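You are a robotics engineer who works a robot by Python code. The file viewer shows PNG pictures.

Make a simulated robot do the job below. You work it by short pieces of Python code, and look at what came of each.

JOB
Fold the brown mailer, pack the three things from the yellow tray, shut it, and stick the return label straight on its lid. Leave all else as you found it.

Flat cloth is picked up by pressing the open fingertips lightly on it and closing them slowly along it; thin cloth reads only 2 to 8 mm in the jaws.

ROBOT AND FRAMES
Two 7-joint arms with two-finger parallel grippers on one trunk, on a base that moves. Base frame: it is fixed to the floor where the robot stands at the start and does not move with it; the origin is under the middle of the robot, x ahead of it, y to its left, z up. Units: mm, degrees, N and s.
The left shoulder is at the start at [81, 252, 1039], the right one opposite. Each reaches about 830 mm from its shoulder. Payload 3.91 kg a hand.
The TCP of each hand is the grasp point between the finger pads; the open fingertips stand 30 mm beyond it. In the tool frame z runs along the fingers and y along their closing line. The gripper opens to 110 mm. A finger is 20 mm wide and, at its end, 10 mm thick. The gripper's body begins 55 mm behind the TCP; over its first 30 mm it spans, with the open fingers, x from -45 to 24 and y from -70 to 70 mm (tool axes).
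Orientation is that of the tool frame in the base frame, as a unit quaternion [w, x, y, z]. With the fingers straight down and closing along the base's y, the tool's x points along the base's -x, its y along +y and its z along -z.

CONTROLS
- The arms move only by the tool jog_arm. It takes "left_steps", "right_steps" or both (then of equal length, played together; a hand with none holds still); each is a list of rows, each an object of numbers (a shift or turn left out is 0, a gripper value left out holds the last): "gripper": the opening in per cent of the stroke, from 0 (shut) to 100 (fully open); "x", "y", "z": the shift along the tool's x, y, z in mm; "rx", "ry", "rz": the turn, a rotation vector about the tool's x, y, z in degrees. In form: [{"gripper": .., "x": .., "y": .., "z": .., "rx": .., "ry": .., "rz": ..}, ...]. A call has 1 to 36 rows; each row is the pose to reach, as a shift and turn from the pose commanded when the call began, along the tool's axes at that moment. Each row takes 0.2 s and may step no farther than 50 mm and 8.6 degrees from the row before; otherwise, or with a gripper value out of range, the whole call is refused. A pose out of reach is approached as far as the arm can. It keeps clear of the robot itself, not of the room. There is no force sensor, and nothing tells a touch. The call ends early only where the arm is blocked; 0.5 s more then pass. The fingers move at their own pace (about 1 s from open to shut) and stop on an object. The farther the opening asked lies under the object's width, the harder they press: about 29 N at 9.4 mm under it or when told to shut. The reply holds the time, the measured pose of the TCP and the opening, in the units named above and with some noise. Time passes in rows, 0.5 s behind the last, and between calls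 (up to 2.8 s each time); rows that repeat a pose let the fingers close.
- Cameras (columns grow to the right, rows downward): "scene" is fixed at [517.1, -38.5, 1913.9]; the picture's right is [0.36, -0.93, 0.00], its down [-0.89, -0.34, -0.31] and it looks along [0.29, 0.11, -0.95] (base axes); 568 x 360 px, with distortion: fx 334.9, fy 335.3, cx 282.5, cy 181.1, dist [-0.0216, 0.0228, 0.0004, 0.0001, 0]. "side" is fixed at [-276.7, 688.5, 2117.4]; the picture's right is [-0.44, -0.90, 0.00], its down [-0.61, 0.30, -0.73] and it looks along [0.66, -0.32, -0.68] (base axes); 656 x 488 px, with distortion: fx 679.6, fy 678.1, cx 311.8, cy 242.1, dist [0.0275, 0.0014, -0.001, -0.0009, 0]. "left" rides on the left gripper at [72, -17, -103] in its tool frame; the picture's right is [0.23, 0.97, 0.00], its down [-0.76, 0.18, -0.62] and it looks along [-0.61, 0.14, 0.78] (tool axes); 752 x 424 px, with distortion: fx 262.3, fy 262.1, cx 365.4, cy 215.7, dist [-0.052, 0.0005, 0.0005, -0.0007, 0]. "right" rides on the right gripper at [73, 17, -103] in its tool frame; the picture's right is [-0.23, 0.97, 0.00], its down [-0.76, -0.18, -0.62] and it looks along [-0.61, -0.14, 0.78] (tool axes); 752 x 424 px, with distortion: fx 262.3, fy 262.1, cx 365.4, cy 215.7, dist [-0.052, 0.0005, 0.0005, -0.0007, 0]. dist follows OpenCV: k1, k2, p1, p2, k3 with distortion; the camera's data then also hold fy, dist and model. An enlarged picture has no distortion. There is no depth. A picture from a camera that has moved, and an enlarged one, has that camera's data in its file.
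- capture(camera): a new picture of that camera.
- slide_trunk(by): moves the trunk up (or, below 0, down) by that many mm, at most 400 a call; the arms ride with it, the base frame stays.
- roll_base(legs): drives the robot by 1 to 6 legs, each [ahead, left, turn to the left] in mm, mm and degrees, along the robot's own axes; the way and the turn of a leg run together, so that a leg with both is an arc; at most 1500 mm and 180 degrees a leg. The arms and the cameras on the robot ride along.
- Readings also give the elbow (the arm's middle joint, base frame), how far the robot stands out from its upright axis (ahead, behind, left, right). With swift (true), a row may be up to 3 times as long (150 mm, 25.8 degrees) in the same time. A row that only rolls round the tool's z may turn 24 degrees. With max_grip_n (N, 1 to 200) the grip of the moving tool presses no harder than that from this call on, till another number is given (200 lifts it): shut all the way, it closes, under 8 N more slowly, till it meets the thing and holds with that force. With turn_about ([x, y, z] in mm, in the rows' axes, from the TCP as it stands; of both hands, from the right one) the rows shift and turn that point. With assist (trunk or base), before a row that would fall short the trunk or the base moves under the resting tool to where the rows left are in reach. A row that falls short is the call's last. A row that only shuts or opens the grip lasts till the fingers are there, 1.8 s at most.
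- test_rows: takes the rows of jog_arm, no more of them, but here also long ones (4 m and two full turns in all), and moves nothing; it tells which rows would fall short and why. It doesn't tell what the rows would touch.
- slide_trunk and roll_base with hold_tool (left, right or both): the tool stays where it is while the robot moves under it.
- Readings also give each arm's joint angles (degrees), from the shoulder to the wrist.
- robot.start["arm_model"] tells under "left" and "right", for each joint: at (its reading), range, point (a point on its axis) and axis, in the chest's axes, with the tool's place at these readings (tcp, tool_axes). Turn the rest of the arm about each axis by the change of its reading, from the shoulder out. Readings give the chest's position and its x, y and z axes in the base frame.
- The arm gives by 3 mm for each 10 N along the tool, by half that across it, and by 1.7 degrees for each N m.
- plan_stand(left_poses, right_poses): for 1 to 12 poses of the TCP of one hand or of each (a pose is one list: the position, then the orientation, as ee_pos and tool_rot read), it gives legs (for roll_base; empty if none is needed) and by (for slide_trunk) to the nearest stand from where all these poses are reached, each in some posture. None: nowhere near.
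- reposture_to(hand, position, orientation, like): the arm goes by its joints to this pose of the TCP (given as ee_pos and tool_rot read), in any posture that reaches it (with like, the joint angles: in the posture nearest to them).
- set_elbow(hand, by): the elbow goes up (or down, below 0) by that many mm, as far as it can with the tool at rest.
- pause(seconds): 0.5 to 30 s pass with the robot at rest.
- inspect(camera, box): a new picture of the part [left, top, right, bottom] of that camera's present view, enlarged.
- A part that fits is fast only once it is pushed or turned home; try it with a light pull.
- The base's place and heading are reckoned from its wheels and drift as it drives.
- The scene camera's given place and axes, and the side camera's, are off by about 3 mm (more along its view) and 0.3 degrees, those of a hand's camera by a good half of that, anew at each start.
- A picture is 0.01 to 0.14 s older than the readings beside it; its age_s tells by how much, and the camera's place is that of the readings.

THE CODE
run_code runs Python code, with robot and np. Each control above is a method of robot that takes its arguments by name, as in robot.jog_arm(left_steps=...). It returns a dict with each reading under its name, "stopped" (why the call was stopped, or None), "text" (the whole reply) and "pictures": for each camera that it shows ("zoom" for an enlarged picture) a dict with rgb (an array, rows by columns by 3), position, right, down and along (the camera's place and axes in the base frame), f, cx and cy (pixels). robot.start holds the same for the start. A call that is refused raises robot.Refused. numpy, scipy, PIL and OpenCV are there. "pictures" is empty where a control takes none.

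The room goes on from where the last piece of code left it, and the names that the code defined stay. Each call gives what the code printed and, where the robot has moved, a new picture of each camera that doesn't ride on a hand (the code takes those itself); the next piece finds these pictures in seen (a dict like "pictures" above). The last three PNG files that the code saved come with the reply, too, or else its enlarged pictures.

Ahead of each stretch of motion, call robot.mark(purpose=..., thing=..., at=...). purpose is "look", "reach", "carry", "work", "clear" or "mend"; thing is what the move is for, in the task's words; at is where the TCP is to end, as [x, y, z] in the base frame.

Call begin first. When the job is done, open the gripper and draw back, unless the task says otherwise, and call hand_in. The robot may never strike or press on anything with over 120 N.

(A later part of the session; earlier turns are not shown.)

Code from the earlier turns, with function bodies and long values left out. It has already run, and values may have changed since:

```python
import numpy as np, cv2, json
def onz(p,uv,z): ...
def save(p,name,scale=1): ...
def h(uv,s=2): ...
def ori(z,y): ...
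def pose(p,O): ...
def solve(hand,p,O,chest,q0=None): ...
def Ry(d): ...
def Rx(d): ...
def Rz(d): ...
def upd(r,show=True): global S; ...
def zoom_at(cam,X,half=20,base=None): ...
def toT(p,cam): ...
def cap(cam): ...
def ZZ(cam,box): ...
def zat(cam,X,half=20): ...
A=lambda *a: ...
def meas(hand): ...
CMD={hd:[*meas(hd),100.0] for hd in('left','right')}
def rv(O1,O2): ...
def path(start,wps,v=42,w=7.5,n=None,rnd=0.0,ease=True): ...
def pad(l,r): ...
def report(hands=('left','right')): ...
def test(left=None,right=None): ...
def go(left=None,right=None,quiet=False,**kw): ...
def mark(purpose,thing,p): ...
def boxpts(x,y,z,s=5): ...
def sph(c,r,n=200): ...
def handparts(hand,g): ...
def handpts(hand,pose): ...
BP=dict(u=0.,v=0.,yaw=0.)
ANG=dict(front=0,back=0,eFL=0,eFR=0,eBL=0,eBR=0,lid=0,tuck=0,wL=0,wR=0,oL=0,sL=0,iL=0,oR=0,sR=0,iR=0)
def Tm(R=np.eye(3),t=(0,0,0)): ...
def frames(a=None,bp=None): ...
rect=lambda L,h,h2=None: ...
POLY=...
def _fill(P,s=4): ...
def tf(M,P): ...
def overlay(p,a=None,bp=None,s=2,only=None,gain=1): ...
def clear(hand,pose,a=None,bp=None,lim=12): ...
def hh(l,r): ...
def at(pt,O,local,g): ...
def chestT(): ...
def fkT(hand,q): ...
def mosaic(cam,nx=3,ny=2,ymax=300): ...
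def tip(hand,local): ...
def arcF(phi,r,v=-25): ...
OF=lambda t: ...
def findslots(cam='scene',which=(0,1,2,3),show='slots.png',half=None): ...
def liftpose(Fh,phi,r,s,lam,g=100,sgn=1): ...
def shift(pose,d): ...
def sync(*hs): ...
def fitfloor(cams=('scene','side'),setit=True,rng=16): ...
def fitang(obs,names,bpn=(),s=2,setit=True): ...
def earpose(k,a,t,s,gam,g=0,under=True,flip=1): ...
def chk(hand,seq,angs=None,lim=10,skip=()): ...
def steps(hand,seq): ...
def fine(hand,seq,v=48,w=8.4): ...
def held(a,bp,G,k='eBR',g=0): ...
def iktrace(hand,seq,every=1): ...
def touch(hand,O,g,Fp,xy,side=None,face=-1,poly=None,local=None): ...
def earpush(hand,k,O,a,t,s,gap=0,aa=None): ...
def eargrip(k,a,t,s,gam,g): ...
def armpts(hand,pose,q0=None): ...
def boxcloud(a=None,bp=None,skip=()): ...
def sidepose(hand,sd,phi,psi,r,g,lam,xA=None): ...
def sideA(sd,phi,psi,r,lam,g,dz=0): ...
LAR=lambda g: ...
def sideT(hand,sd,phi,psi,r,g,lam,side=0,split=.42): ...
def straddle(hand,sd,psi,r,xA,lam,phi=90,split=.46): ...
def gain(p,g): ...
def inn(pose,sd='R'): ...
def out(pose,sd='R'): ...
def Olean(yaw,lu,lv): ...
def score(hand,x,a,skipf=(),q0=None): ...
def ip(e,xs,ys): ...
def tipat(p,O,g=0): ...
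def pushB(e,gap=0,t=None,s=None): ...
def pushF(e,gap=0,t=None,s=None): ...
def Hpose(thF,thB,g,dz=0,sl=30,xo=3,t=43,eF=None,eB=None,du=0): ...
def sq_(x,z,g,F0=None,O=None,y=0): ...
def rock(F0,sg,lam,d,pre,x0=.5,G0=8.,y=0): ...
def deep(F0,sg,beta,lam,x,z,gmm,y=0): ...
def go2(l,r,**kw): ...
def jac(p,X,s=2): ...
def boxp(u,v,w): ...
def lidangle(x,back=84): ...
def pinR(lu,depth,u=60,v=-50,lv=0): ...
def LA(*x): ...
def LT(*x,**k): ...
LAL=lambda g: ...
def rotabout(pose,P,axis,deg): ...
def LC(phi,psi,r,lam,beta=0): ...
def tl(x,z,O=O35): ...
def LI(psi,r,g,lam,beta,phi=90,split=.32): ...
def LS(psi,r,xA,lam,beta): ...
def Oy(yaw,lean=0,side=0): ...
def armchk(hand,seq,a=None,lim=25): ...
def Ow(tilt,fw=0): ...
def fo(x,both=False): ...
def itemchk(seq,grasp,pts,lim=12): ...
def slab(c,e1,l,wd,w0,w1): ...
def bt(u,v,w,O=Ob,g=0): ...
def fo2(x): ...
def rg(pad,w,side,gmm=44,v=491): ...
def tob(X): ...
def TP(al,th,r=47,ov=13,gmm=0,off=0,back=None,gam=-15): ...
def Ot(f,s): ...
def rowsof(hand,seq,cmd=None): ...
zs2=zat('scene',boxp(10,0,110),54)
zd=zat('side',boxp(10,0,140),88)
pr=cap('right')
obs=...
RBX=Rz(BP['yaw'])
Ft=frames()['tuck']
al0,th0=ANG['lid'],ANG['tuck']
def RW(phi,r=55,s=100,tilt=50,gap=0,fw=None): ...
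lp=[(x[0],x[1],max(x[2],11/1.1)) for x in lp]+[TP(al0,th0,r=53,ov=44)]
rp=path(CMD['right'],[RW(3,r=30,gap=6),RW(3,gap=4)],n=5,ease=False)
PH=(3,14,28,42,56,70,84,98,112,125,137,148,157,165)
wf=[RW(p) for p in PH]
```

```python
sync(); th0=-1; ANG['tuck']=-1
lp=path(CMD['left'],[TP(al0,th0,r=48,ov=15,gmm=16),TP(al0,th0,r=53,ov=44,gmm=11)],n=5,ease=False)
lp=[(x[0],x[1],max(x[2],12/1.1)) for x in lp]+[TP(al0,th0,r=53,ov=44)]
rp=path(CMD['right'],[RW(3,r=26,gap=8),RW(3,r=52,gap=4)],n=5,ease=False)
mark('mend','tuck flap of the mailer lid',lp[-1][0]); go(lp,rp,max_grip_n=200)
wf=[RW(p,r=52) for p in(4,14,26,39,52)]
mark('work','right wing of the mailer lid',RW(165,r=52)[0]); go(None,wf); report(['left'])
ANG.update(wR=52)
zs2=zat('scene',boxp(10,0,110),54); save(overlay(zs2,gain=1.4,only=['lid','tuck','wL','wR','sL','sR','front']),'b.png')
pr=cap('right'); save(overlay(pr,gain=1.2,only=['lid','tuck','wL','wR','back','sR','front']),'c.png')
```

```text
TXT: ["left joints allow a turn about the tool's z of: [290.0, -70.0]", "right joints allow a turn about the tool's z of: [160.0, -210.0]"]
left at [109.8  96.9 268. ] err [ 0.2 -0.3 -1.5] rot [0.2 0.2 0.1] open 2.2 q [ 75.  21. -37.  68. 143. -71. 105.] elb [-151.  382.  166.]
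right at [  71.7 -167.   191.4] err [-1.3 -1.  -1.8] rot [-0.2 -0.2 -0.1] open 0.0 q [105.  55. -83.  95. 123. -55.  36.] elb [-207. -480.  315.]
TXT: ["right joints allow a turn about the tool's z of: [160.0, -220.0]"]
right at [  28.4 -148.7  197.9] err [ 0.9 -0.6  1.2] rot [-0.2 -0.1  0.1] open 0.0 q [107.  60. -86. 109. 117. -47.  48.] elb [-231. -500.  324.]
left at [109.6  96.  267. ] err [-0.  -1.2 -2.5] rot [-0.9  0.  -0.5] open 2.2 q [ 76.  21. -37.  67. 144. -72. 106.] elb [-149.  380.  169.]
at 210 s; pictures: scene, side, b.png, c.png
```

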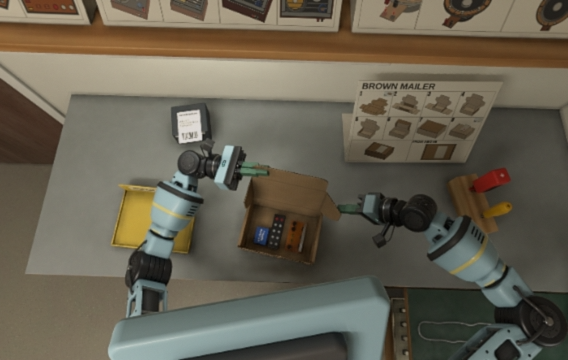

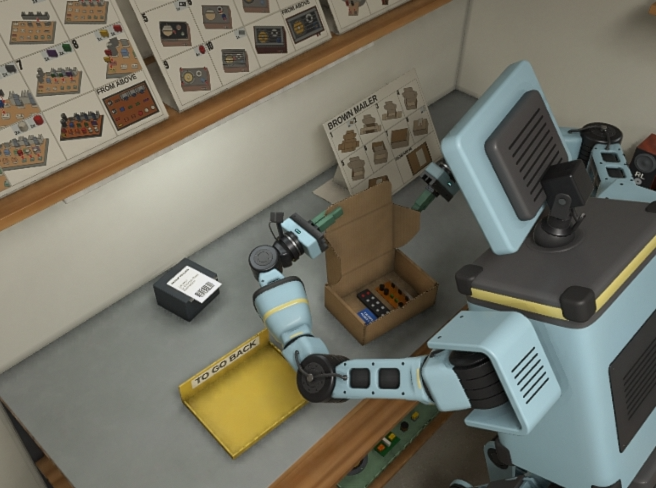

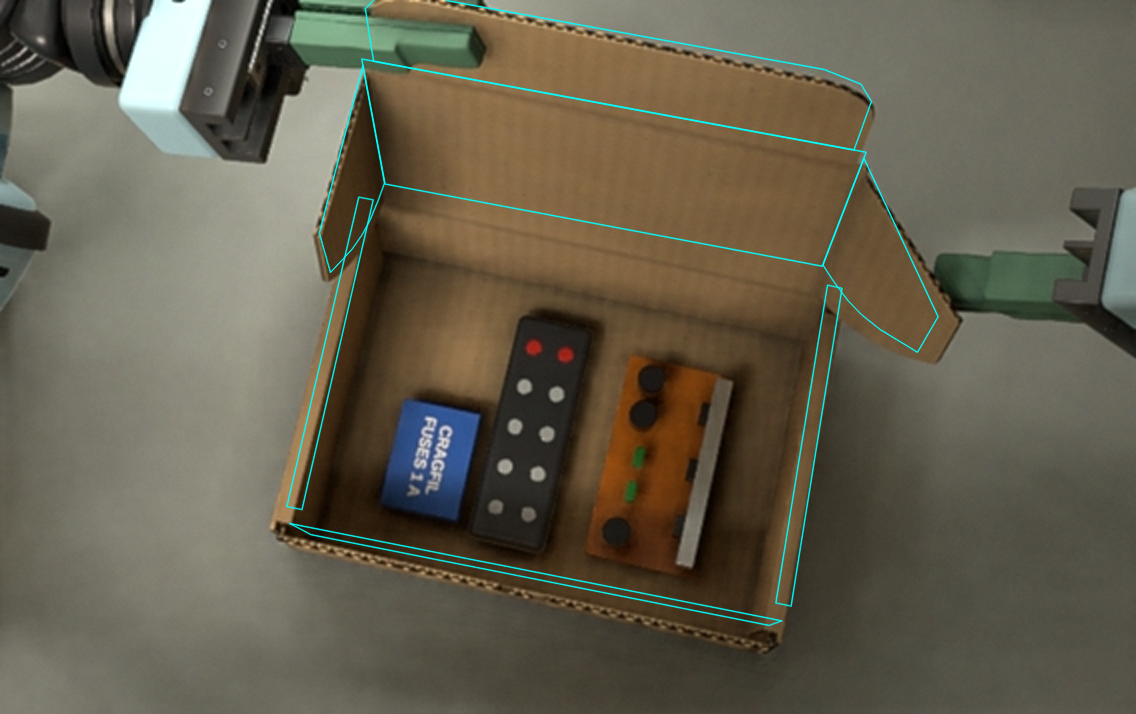

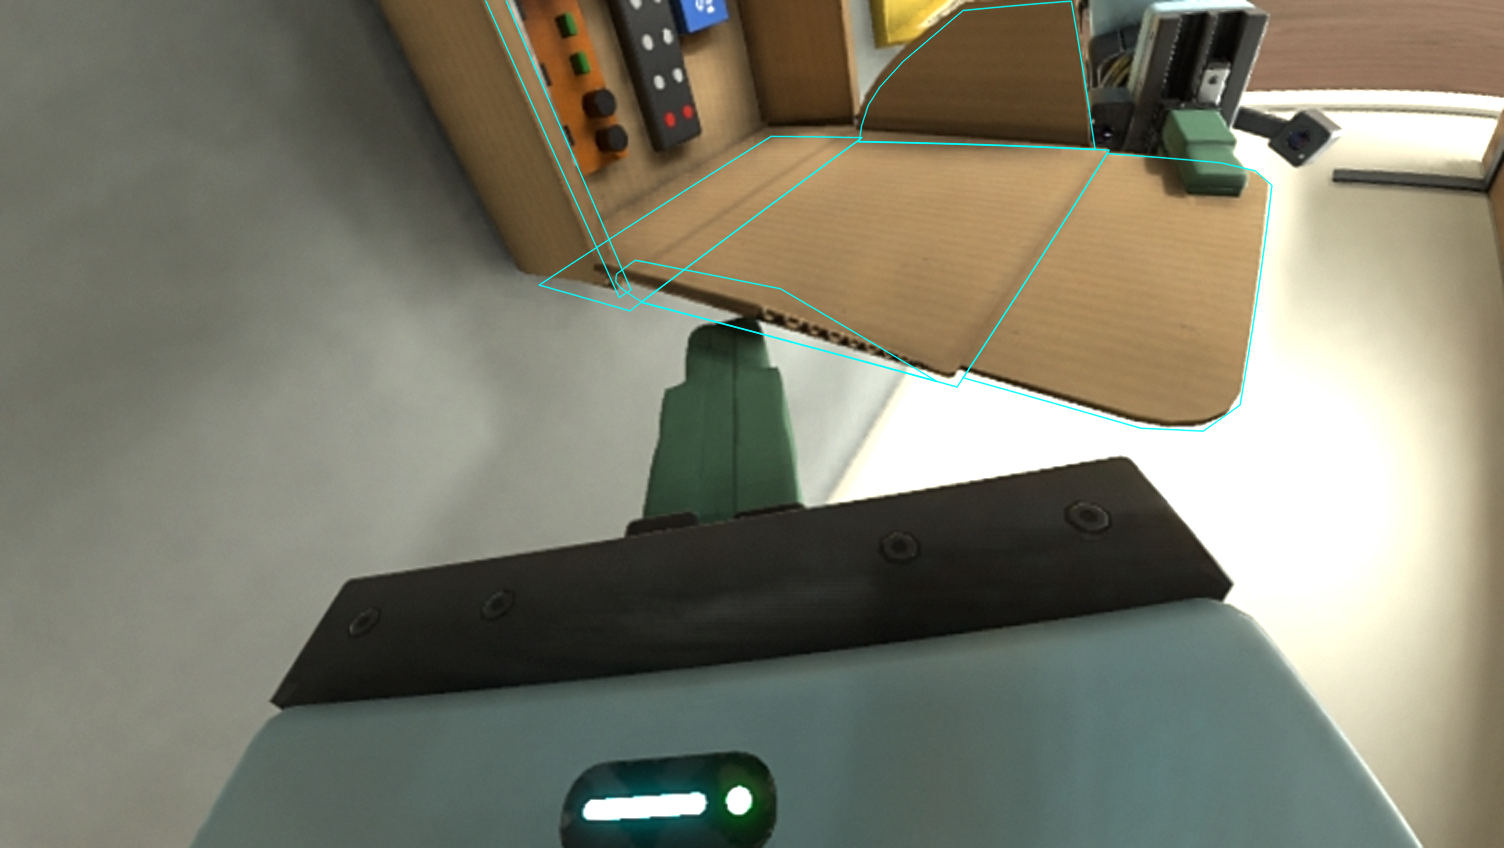

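```python
zd=zat('side',boxp(10,0,140),88); save(gain(zd,1.4),'a.png',2)
obs=[(zs2,(281,536),'front',(76.7,-112.7)),(zs2,(768,651),'front',(76.7,112.7)),(zs2,(961,319),'wR',(67.5,119)),(zs2,(937,360),'wR',(67.5,66)),(zs2,(317,237),'wL',(67.5,-119)),(zs2,(327,279),'wL',(67.5,-66)),(zs2,(863,167),'lid',(149.7,-105)),
(pr,(764,314),'wR',(67.5,119)),(pr,(596,268),'wR',(67.5,66)),(pr,(520,268),'floor',(76.7,-116.8)),(pr,(1240,395),'tuck',(71,-79)),(pr,(1268,180),'tuck',(71,79)),(pr,(955,372),'lid',(149.7,-105)),(pr,(860,128),'lid',(0,105))]
ANG.update(wR=42); fitang(obs,['lid','tuck','wR'],['u','v','yaw','ry','w'])
save(overlay(zd,gain=1.4,only=['lid','tuck','wL','wR','sL','sR','front','oL']),'a.png')
print(tf(np.linalg.inv(frames()['wR']),tip('right',[0,0,30])))
```

```text
{'lid': -2.9, 'tuck': 0.9, 'wR': 40.3, 'u': -10.5, 'v': 31.8, 'yaw': -10.5, 'ry': -0.7, 'w': -1.0} res mm [-1.1  1.5  0.2 -0.7  0.3  0.2  0.8 -0.  -0.6 -0.2 -0.8  0.7  1.   0.5 -1.3 -0.6  4.5  0.6  0.2 -0.   0.8 -1.1  1.4  1.8 -0.6 -0.3 -4.7  0.7]
[ 46.7 101.6 -10.4]
at 210 s; pictures: a.png
```

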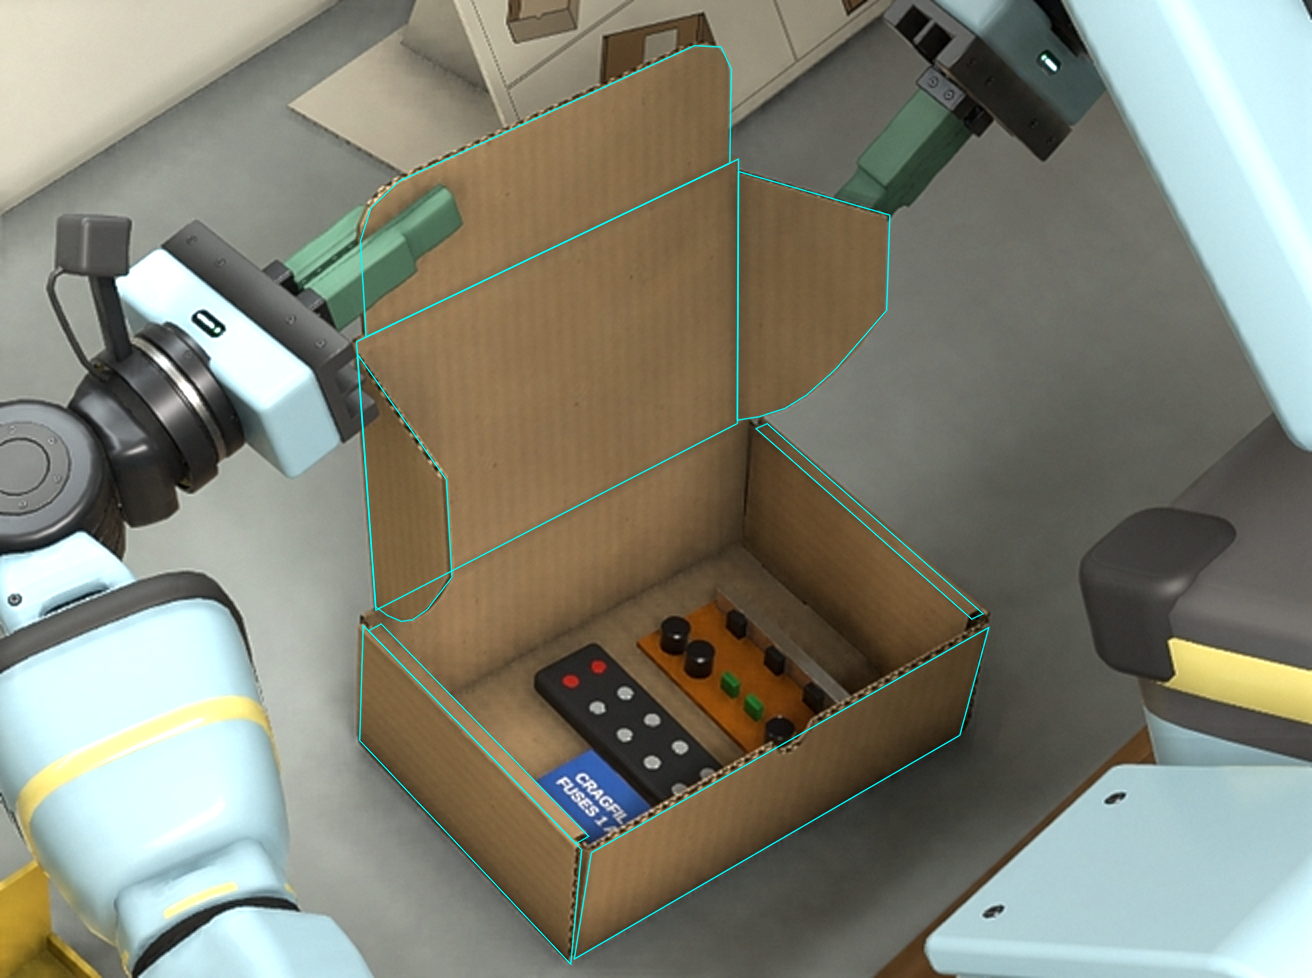

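```python
RBX=Rz(BP['yaw']); YB=BP['yaw']; sync('right')
wf=[RW(p,r=r,fw=f) for p,r,f in((52,48,2.5),(66,49,4),(80,50,7),(94,50,11),(108,50,15),(121,50,19),(132,50,22),(140,50,24))]
print(steps('right',wf))
mark('work','right wing of the mailer lid',RW(165,r=50)[0]); go(None,wf); report(['left'])
ANG.update(wR=140)
zs2=zat('scene',boxp(10,0,110),54); save(overlay(zs2,gain=1.4,only=['lid','tuck','wL','wR','sL','sR','front']),'b.png')
pr=cap('right'); save(overlay(pr,gain=1.2,only=['lid','tuck','wL','wR','back','sR','front']),'c.png')
```

```text
('max step', np.float64(14.9), np.float64(4.8))
TXT: ["right joints allow a turn about the tool's z of: [50.0, -360.0]"]
right at [ 12.  -67.6 198. ] err [-3.1  0.3 -0.4] rot [0.1 0.  0. ] open 0.0 q [112.  52. -93. 126.  60. -43. 126.] elb [-191. -468.  338.]
left at [109.2  97.2 268.4] err [-0.4  0.  -1.1] rot [0.3 0.1 0.1] open 2.1 q [ 75.  21. -37.  68. 143. -71. 105.] elb [-153.  382.  168.]
at 212 s; pictures: scene, side, b.png, c.png
```

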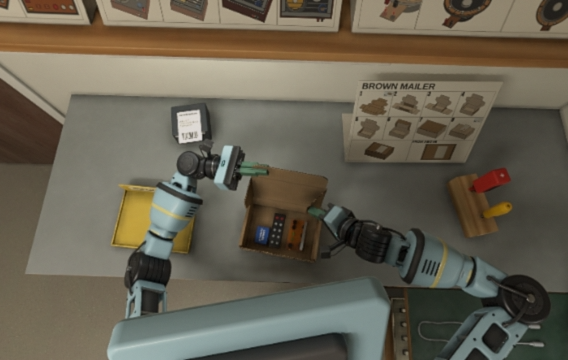

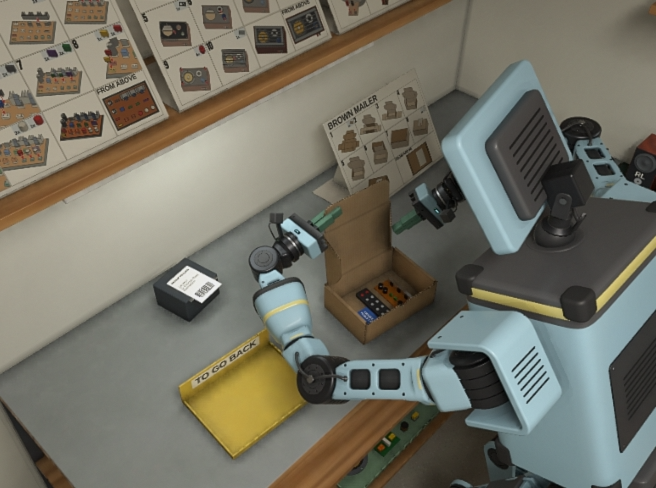

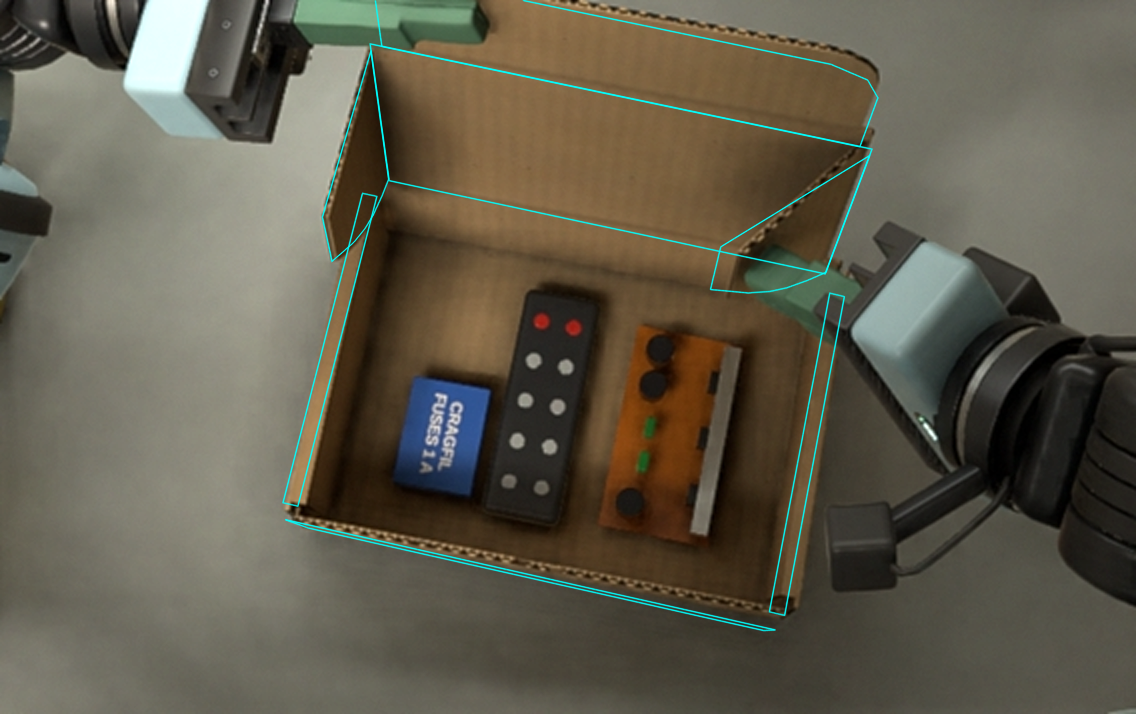

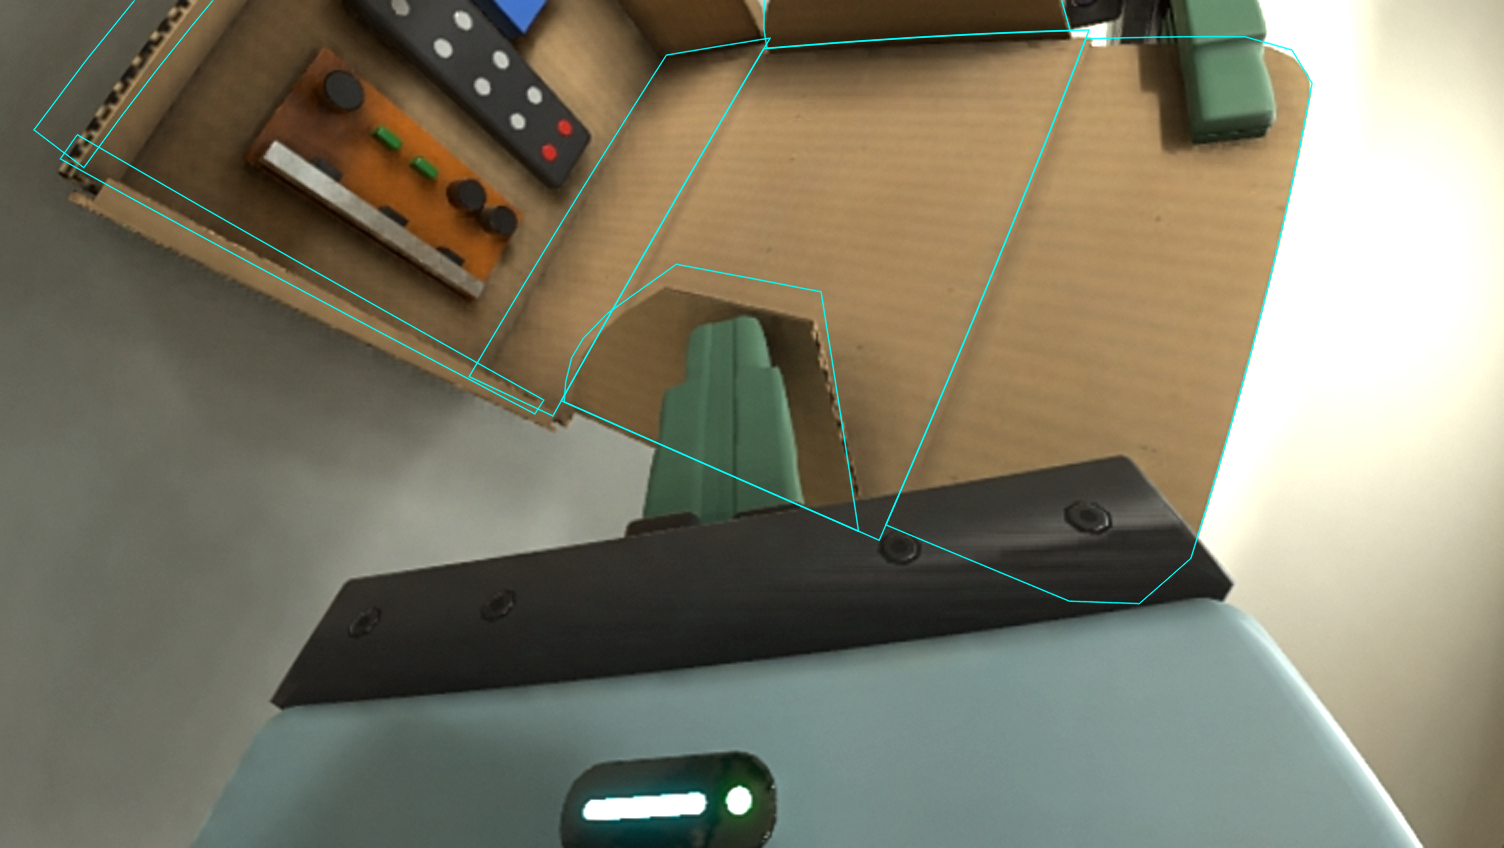

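```python
obs=[(zs2,(298,518),'front',(76.7,-112.7)),(zs2,(785,611),'front',(76.7,112.7)),(zs2,(742,250),'wR',(67.5,119)),(zs2,(729,292),'wR',(67.5,66)),(zs2,(326,213),'wL',(67.5,-119)),(zs2,(334,257),'wL',(67.5,-66)),(zs2,(872,131),'lid',(149.7,-105)),
(pr,(816,321),'wR',(67.5,119)),(pr,(667,287),'wR',(67.5,66)),(pr,(1311,88),'tuck',(71,79)),(pr,(1088,38),'lid',(149.7,105)),(pr,(64,172),'front',(76.7,112.7)),(pr,(566,424),'back',(76.7,-112.7))]
ANG.update(wR=126); fitang(obs,['lid','tuck','wR'],['u','v','yaw','ry','w'])
RBX=Rz(BP['yaw']); YB=BP['yaw']; sync('right')
print(tf(np.linalg.inv(frames()['wR']),tip('right',[0,0,30])))
wf=[RW(p,r=r,fw=f) for p,r,f in((138,50,23),(149,50,24),(158,50,25),(165,50,26))]
print(steps('right',wf)); chk('right',wf,[{'wR':p} for p in(138,149,158,165)],lim=16); test(None,wf)
```

```text
{'lid': -5.1, 'tuck': 2.4, 'wR': 131.3, 'u': -3.2, 'v': 28.0, 'yaw': -8.9, 'ry': -2.6, 'w': -3.6} res mm [-0.  -0.   1.1  1.2 -0.7 -0.3  0.2  0.2  0.6 -0.9  1.3 -0.5  1.  -1.2 -1.1 -0.8 -0.2 -0.4 -0.2 -0.1  0.6 -0.9  0.6 -0.6  0.1 -0.3]
[59.6 97.8 -8.8]
('max step', np.float64(11.2), np.float64(2.8))
   0 {'fing:wR': 1.6}
   1 {'fing:wR': 1.9}
   2 {'fing:wR': 2.2}
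   3 {'fing:lid': 13.6, 'fing:wR': 1.6}
test: every row is in reach
at 212 s; pictures: scene, side
```

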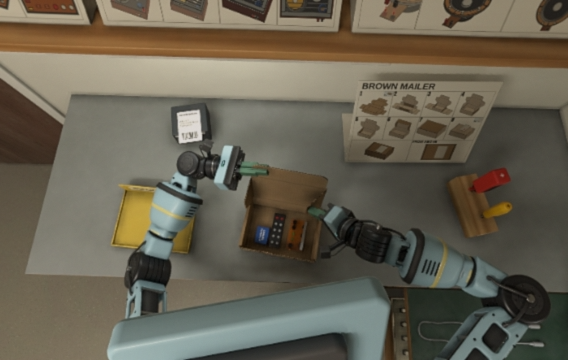

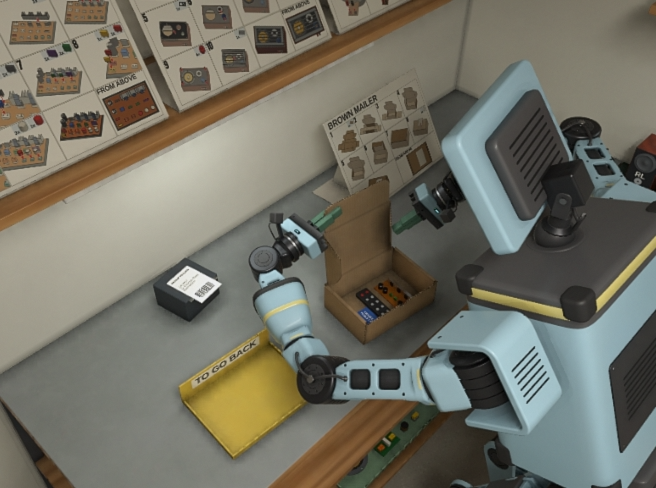

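```python
wf=[RW(p,r=r,fw=f) for p,r,f in((141,56,24),(152,54,24),(161,53,25),(168,53,25))]
mark('work','right wing of the mailer lid',wf[-1][0]); go(None,wf); report(['left'])
ANG.update(wR=166)
zs2=zat('scene',boxp(60,-60,160),24); save(overlay(zs2,gain=1.5,only=['lid','tuck','wL','wR','sL','sR','front']),'b.png')
pr=cap('right'); save(overlay(pr,gain=1.2,only=['lid','tuck','wL','wR','back','sR','front']),'c.png')
```

```text
TXT: ["right joints allow a turn about the tool's z of: [60.0, -360.0]"]
right at [ 43.5 -57.3 195.4] err [ 1.3 -1.7 -1.2] rot [-0.3  0.3  0. ] open 0.0 q [111.  48. -93. 119.  63. -41. 121.] elb [-172. -452.  336.]
left at [111.3  96.5 267.2] err [ 1.7 -0.7 -2.3] rot [0.6 0.4 0.3] open 2.1 q [ 75.  21. -37.  68. 143. -70. 105.] elb [-157.  382.  167.]
at 213 s; pictures: scene, side, b.png, c.png
```

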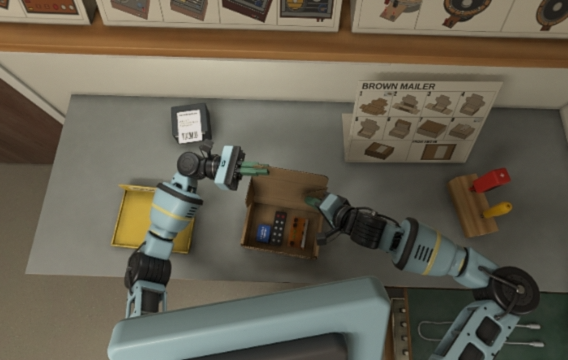

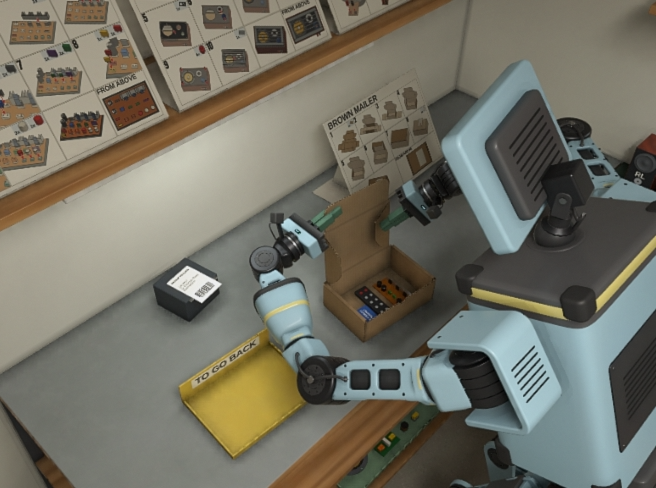

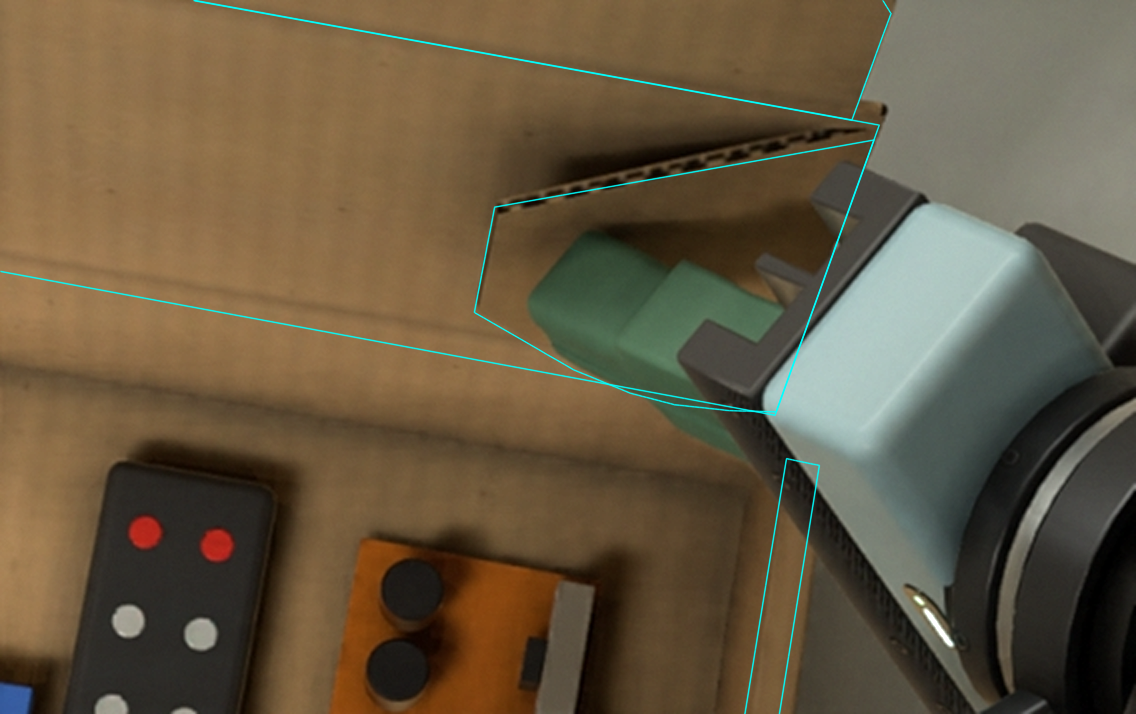

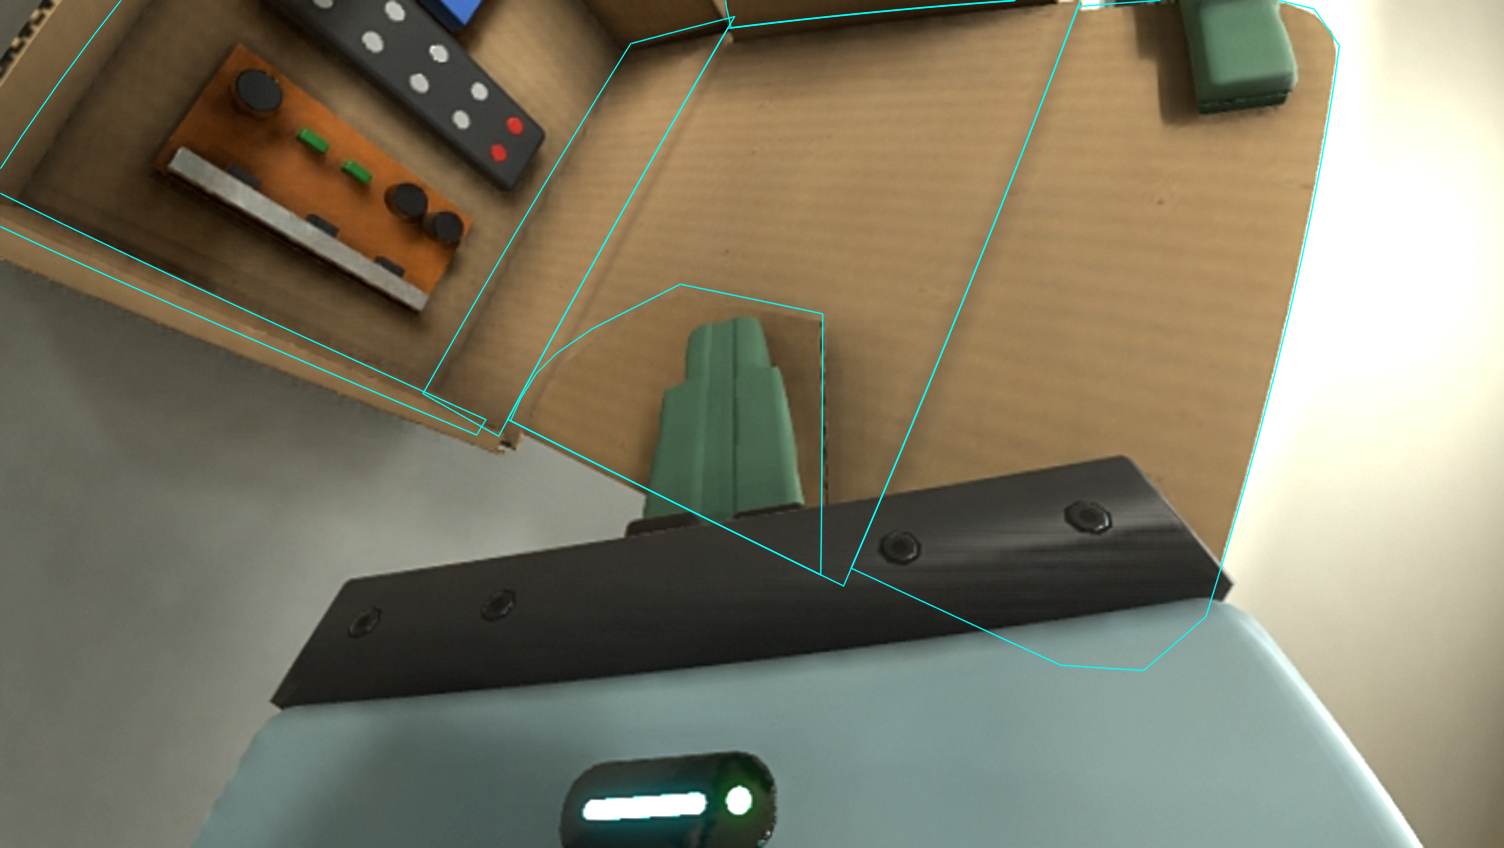

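```python
BP.update(u=-1.0,v=28,yaw=-8.8,ry=0,w=0); ANG.update(lid=-.5,tuck=0); RBX=Rz(BP['yaw']); YB=BP['yaw']
def HR(u,dv=0,dw=0,tilt=36,fw=8):
    O=RBX@Rz(-fw)@Rx(tilt)@ori([0,0,-1],[0,1,0])
    return tipat(boxp(u,-118.3+dv,77+dw),O,0)
rp=path(CMD['right'],[RW(142,r=55,fw=22),RW(114,r=57,fw=17),RW(88,r=60,fw=12),tipat(boxp(16,-140,160),HR(0,tilt=44,fw=11)[1]),HR(-6,-12,26)],rnd=.4,v=26)
print(len(rp),steps('right',rp)); chk('right',rp[-3:],[{'wR':70}]*3,lim=20)
mark('clear','right wing of the mailer lid',rp[-1][0]); go(None,rp); report(['left'])
ANG.update(wR=82)
zs2=zat('scene',boxp(10,0,110),54); save(overlay(zs2,gain=1.4,only=['lid','tuck','wL','wR','sL','sR','front']),'b.png')
pr=cap('right'); save(overlay(pr,gain=1.2,only=['lid','tuck','wL','wR','back','sR','front','oR']),'c.png')
```

```text
8 ('max step', np.float64(24.7), np.float64(5.6))
   0 {'fing:wR': 13.6}
   2 {'body:wR': 18.9}
TXT: ["right joints allow a turn about the tool's z of: [90.0, -250.0]"]
right at [ -31.  -116.2  125.9] err [ 1.   0.5 -1.4] rot [-0.3  0.2 -0.4] open 0.0 q [ 112.   57. -100.  122.   89.  -45.   79.] elb [-214. -489.  336.]
left at [111.4  94.8 268.3] err [ 1.8 -2.4 -1.2] rot [0.4 0.3 0.2] open 2.1 q [ 75.  21. -37.  68. 143. -71. 105.] elb [-157.  382.  167.]
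at 215 s; pictures: scene, side, b.png, c.png
```

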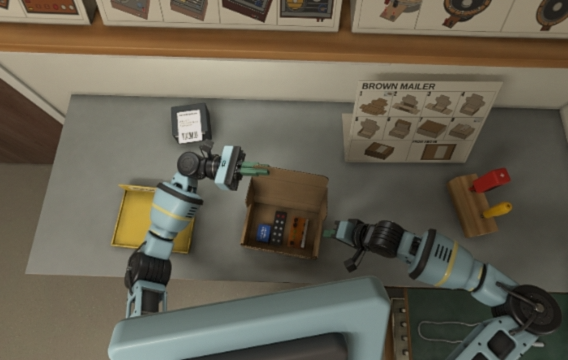

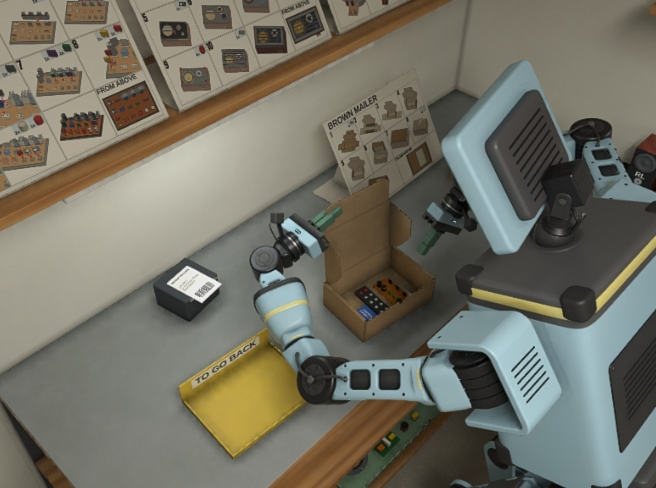

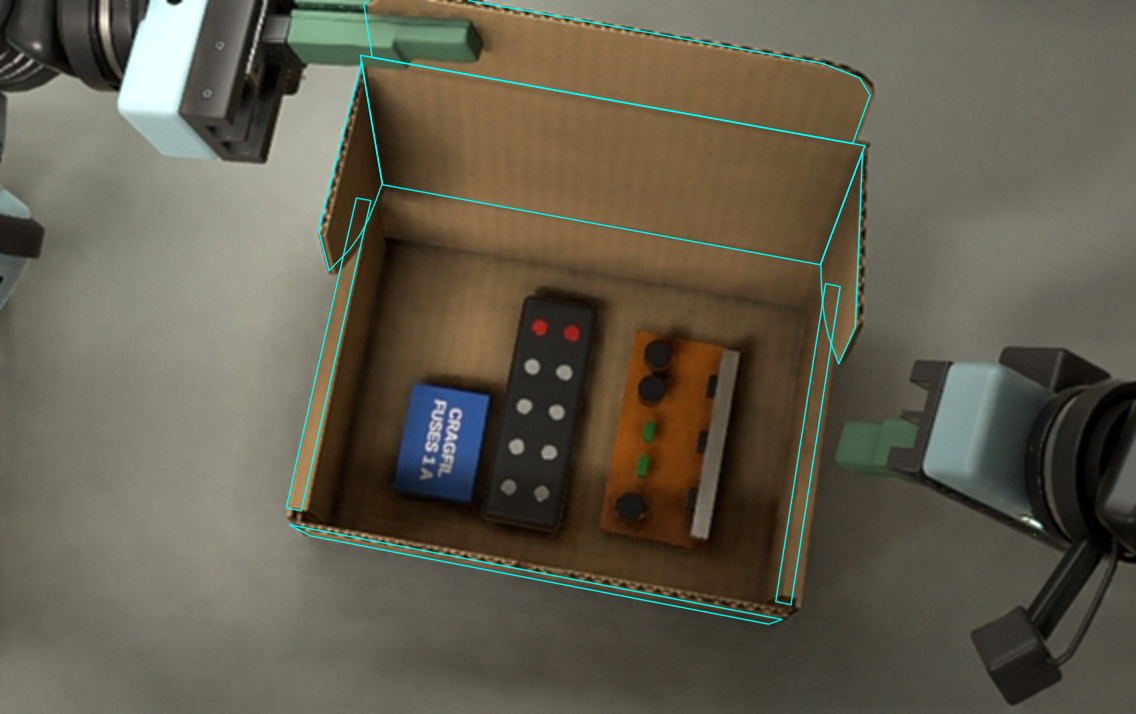

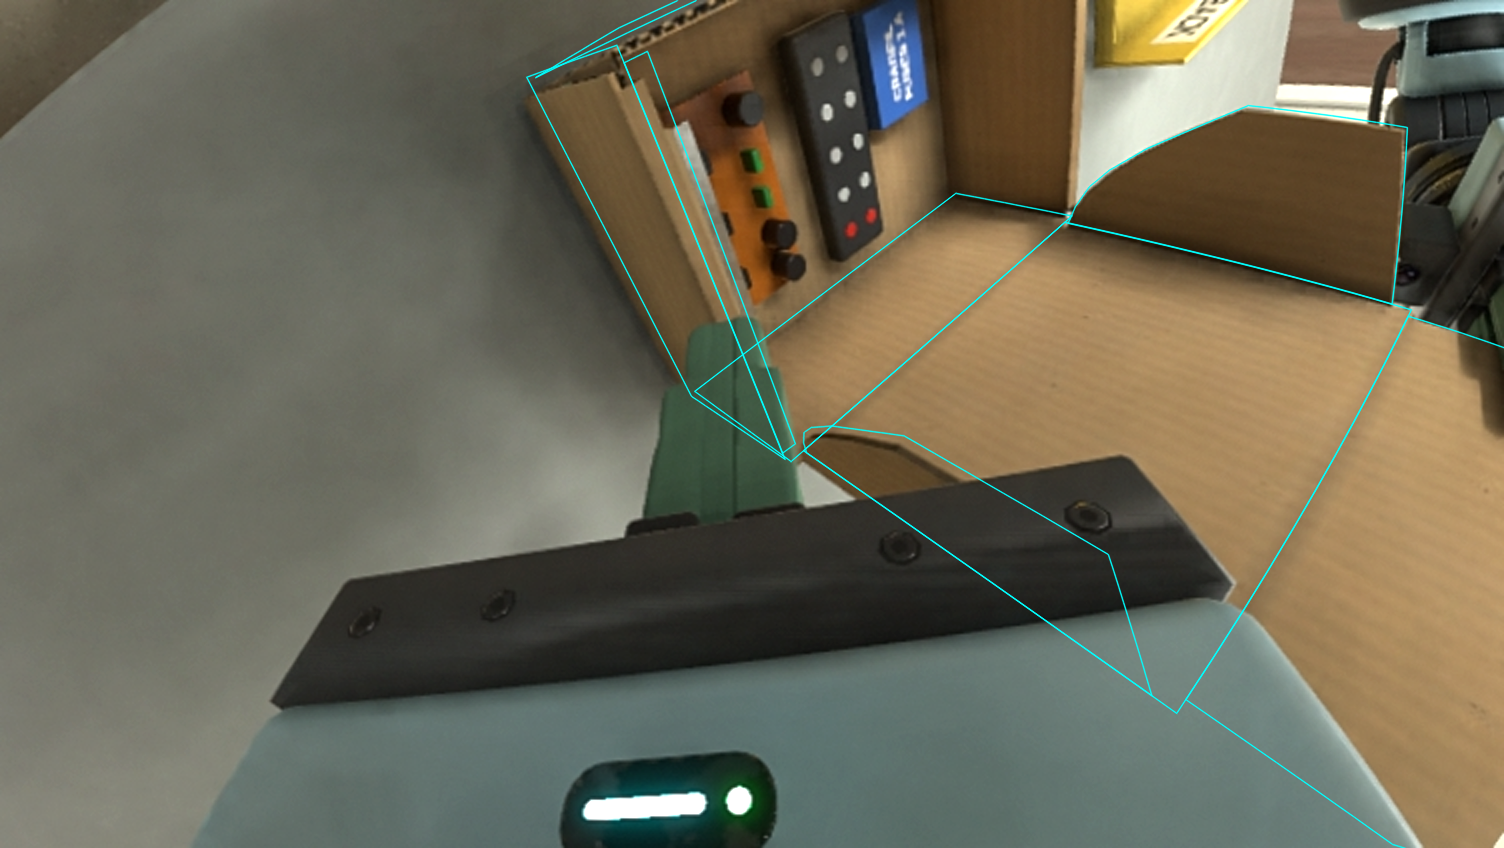

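```python
zr=ZZ('right',[225,0,475,141]); save(overlay(zr,gain=1.4,only=['sR','front','oR']),'a.png')
zr2=ZZ('right',[330,140,530,253]); save(overlay(zr2,gain=1.4,only=['sR','back','oR','wR']),'c.png')
obs=[(zs2,(297,523),'front',(76.7,-112.7)),(zs2,(790,614),'front',(76.7,112.7)),(zs2,(860,325),'wR',(67.5,119)),(zs2,(839,364),'wR',(67.5,66)),(zs2,(320,235),'wL',(67.5,-119)),(zs2,(329,272),'wL',(67.5,-66)),(zs2,(867,144),'lid',(149.7,-105)),(zs2,(362,58),'lid',(149.7,105)),
(pr,(1244,110),'wL',(67.5,-66)),(pr,(1405,130),'wL',(67.5,-119)),(pr,(1409,308),'lid',(149.7,105)),(pr,(527,101),'floor',(-76.7,-116.8)),(pr,(621,60),'front',(76.7,112.7))]
fitang(obs,['front','lid','wR','wL'],['u','v','yaw'])
```

```text
{'front': 87.2, 'lid': 0.6, 'wR': 82.8, 'wL': 85.3, 'u': 1.6, 'v': 25.2, 'yaw': -8.2} res mm [-0.1 -1.2  0.  -2.  -0.9 -0.6  1.  -2.5  0.3 -1.6  1.3 -0.9  0.5 -0.6  0.2 -0.4 -0.6 -1.5 -1.2 -2.   1.7  0.9 -1.1 -1.1 -1.2 -2. ]
at 215 s; pictures: a.png, c.png
```

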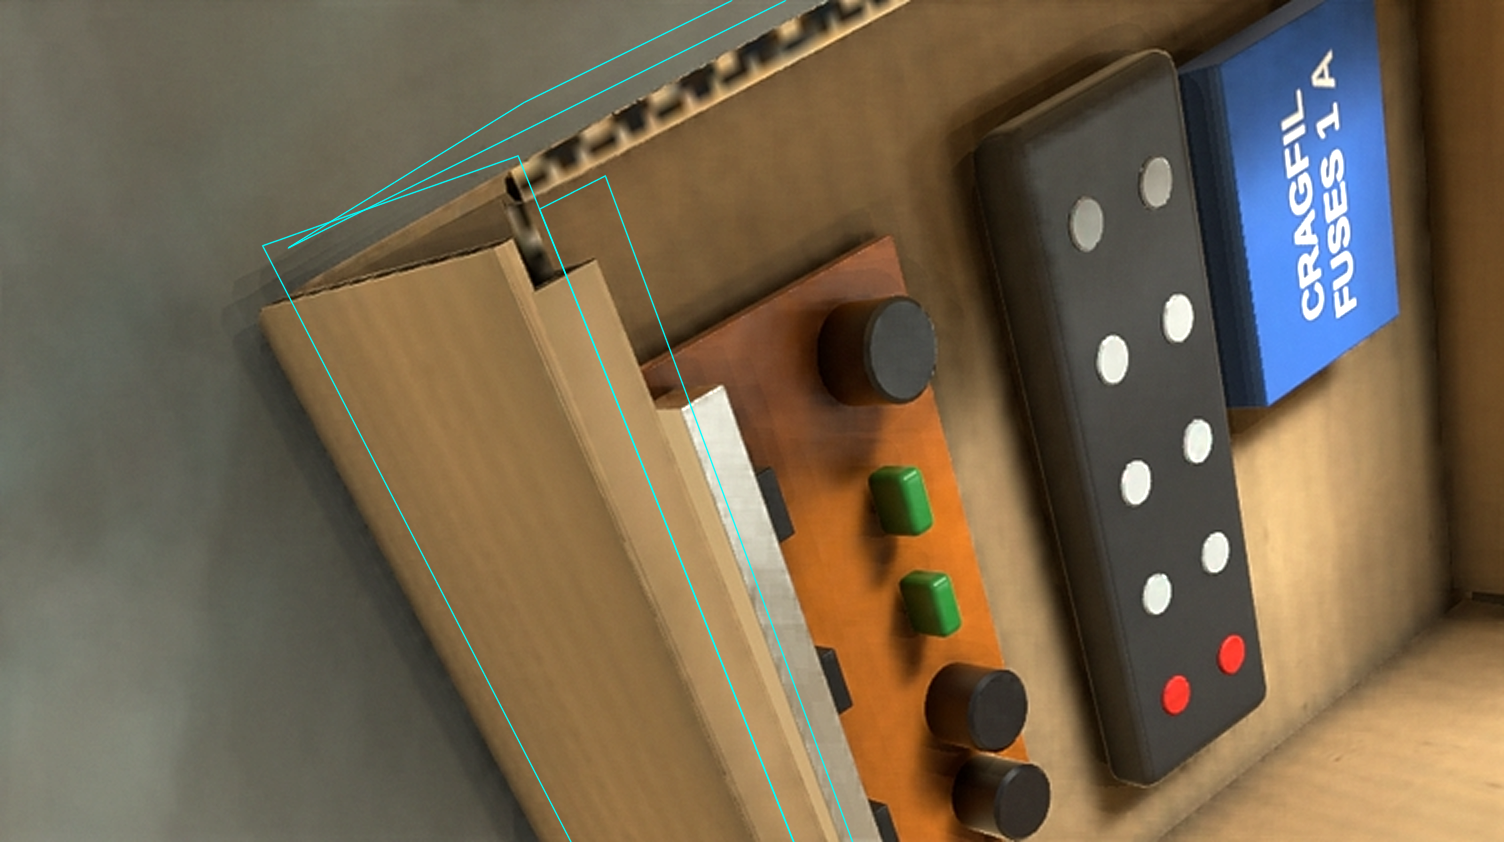

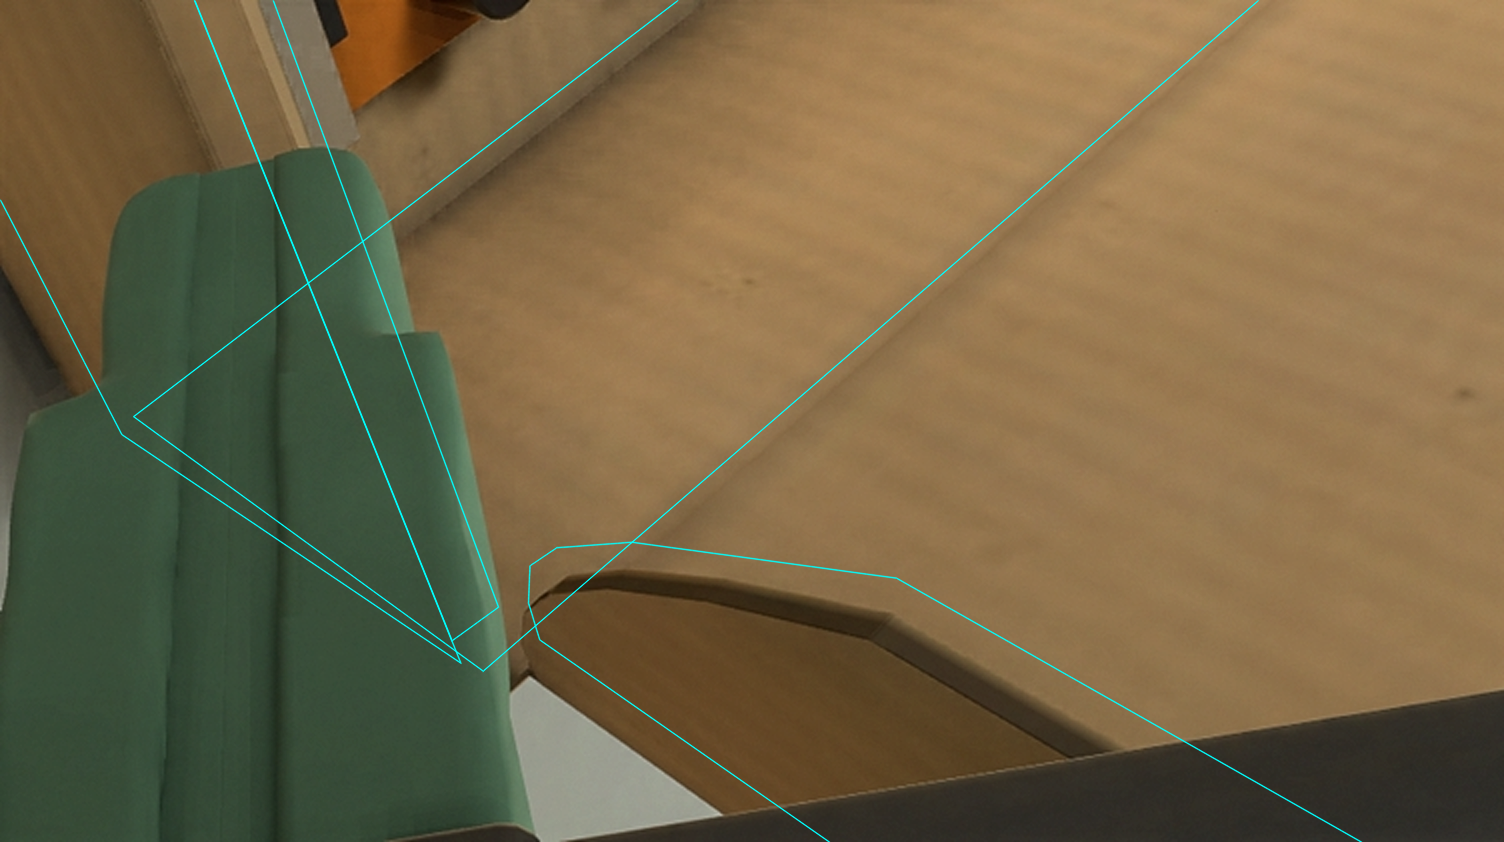

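```python
RBX=Rz(BP['yaw']); YB=BP['yaw']
for nm,p_,uv in(('out',zr,(512,243)),('in',zr,(597,262)),('out',zr,(765,840)),('in',zr,(838,840))): print(nm,tob(onz(p_,h(uv),77.2)).round(1))
sync()
print('left tip in tuck frame',tf(np.linalg.inv(frames()['tuck']),tip('left',[0,0,30])).round(1), rv(TP(ANG['lid'],0)[1],CMD['left'][1]))
al0=ANG['lid']
lp=[TP(al0,0,r=53,ov=43,gmm=10),TP(al0,0,r=50,ov=30,gmm=10),TP(al0,0,r=48,ov=19,gmm=10),TP(al0,0,r=47,ov=14,gmm=8),TP(al0,0,r=47,ov=14)]
rp=[HR(-6,-6,14),HR(-6,-1,4),HR(-6,0,-1),HR(-6,.5,-4),HR(-6,1,-5.5)]
print(steps('left',lp),steps('right',rp)); chk('right',rp[2:3],lim=20)
for a in(10,20,30,40,55,70): print(a,{k:v for k,v in clear('right',rp[2],{'lid':a,'tuck':min(98,a*1.5),'wR':82 if a<20 else 88},lim=20).items() if k[5:] in('wR','lid','tuck')})
```

```text
out [ -77.1 -116.6   77.2]
in [ -72.8 -109.5   77.2]
out [ -16.5 -116.9   77.2]
in [ -11.  -108.1   77.2]
left tip in tuck frame [51.9 55.5 -1.9] [-0.1  0.3 -1.2]
('max step', np.float64(13.3), np.float64(1.2)) ('max step', np.float64(11.6), np.float64(0.3))
   0 {'fing:eFR': 10.8, 'fing:eBR': 15.5, 'fing:oR': 1.6, 'fing:sR': 1.6, 'fing:iR': 4.2, 'body:wR': 16.4}
10 {'body:wR': 13.2}
20 {'fing:wR': 19.5, 'body:wR': 17.3}
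30 {'fing:wR': 13.3, 'body:wR': 18.6}
40 {'fing:wR': 5.1, 'body:wR': 18.8}
55 {'fing:wR': 2.8, 'body:lid': 17.8, 'body:wR': 19.8}
70 {'fing:lid': 19.9, 'fing:wR': 3.3}
at 215 s; pictures: none, as the robot has not moved
```

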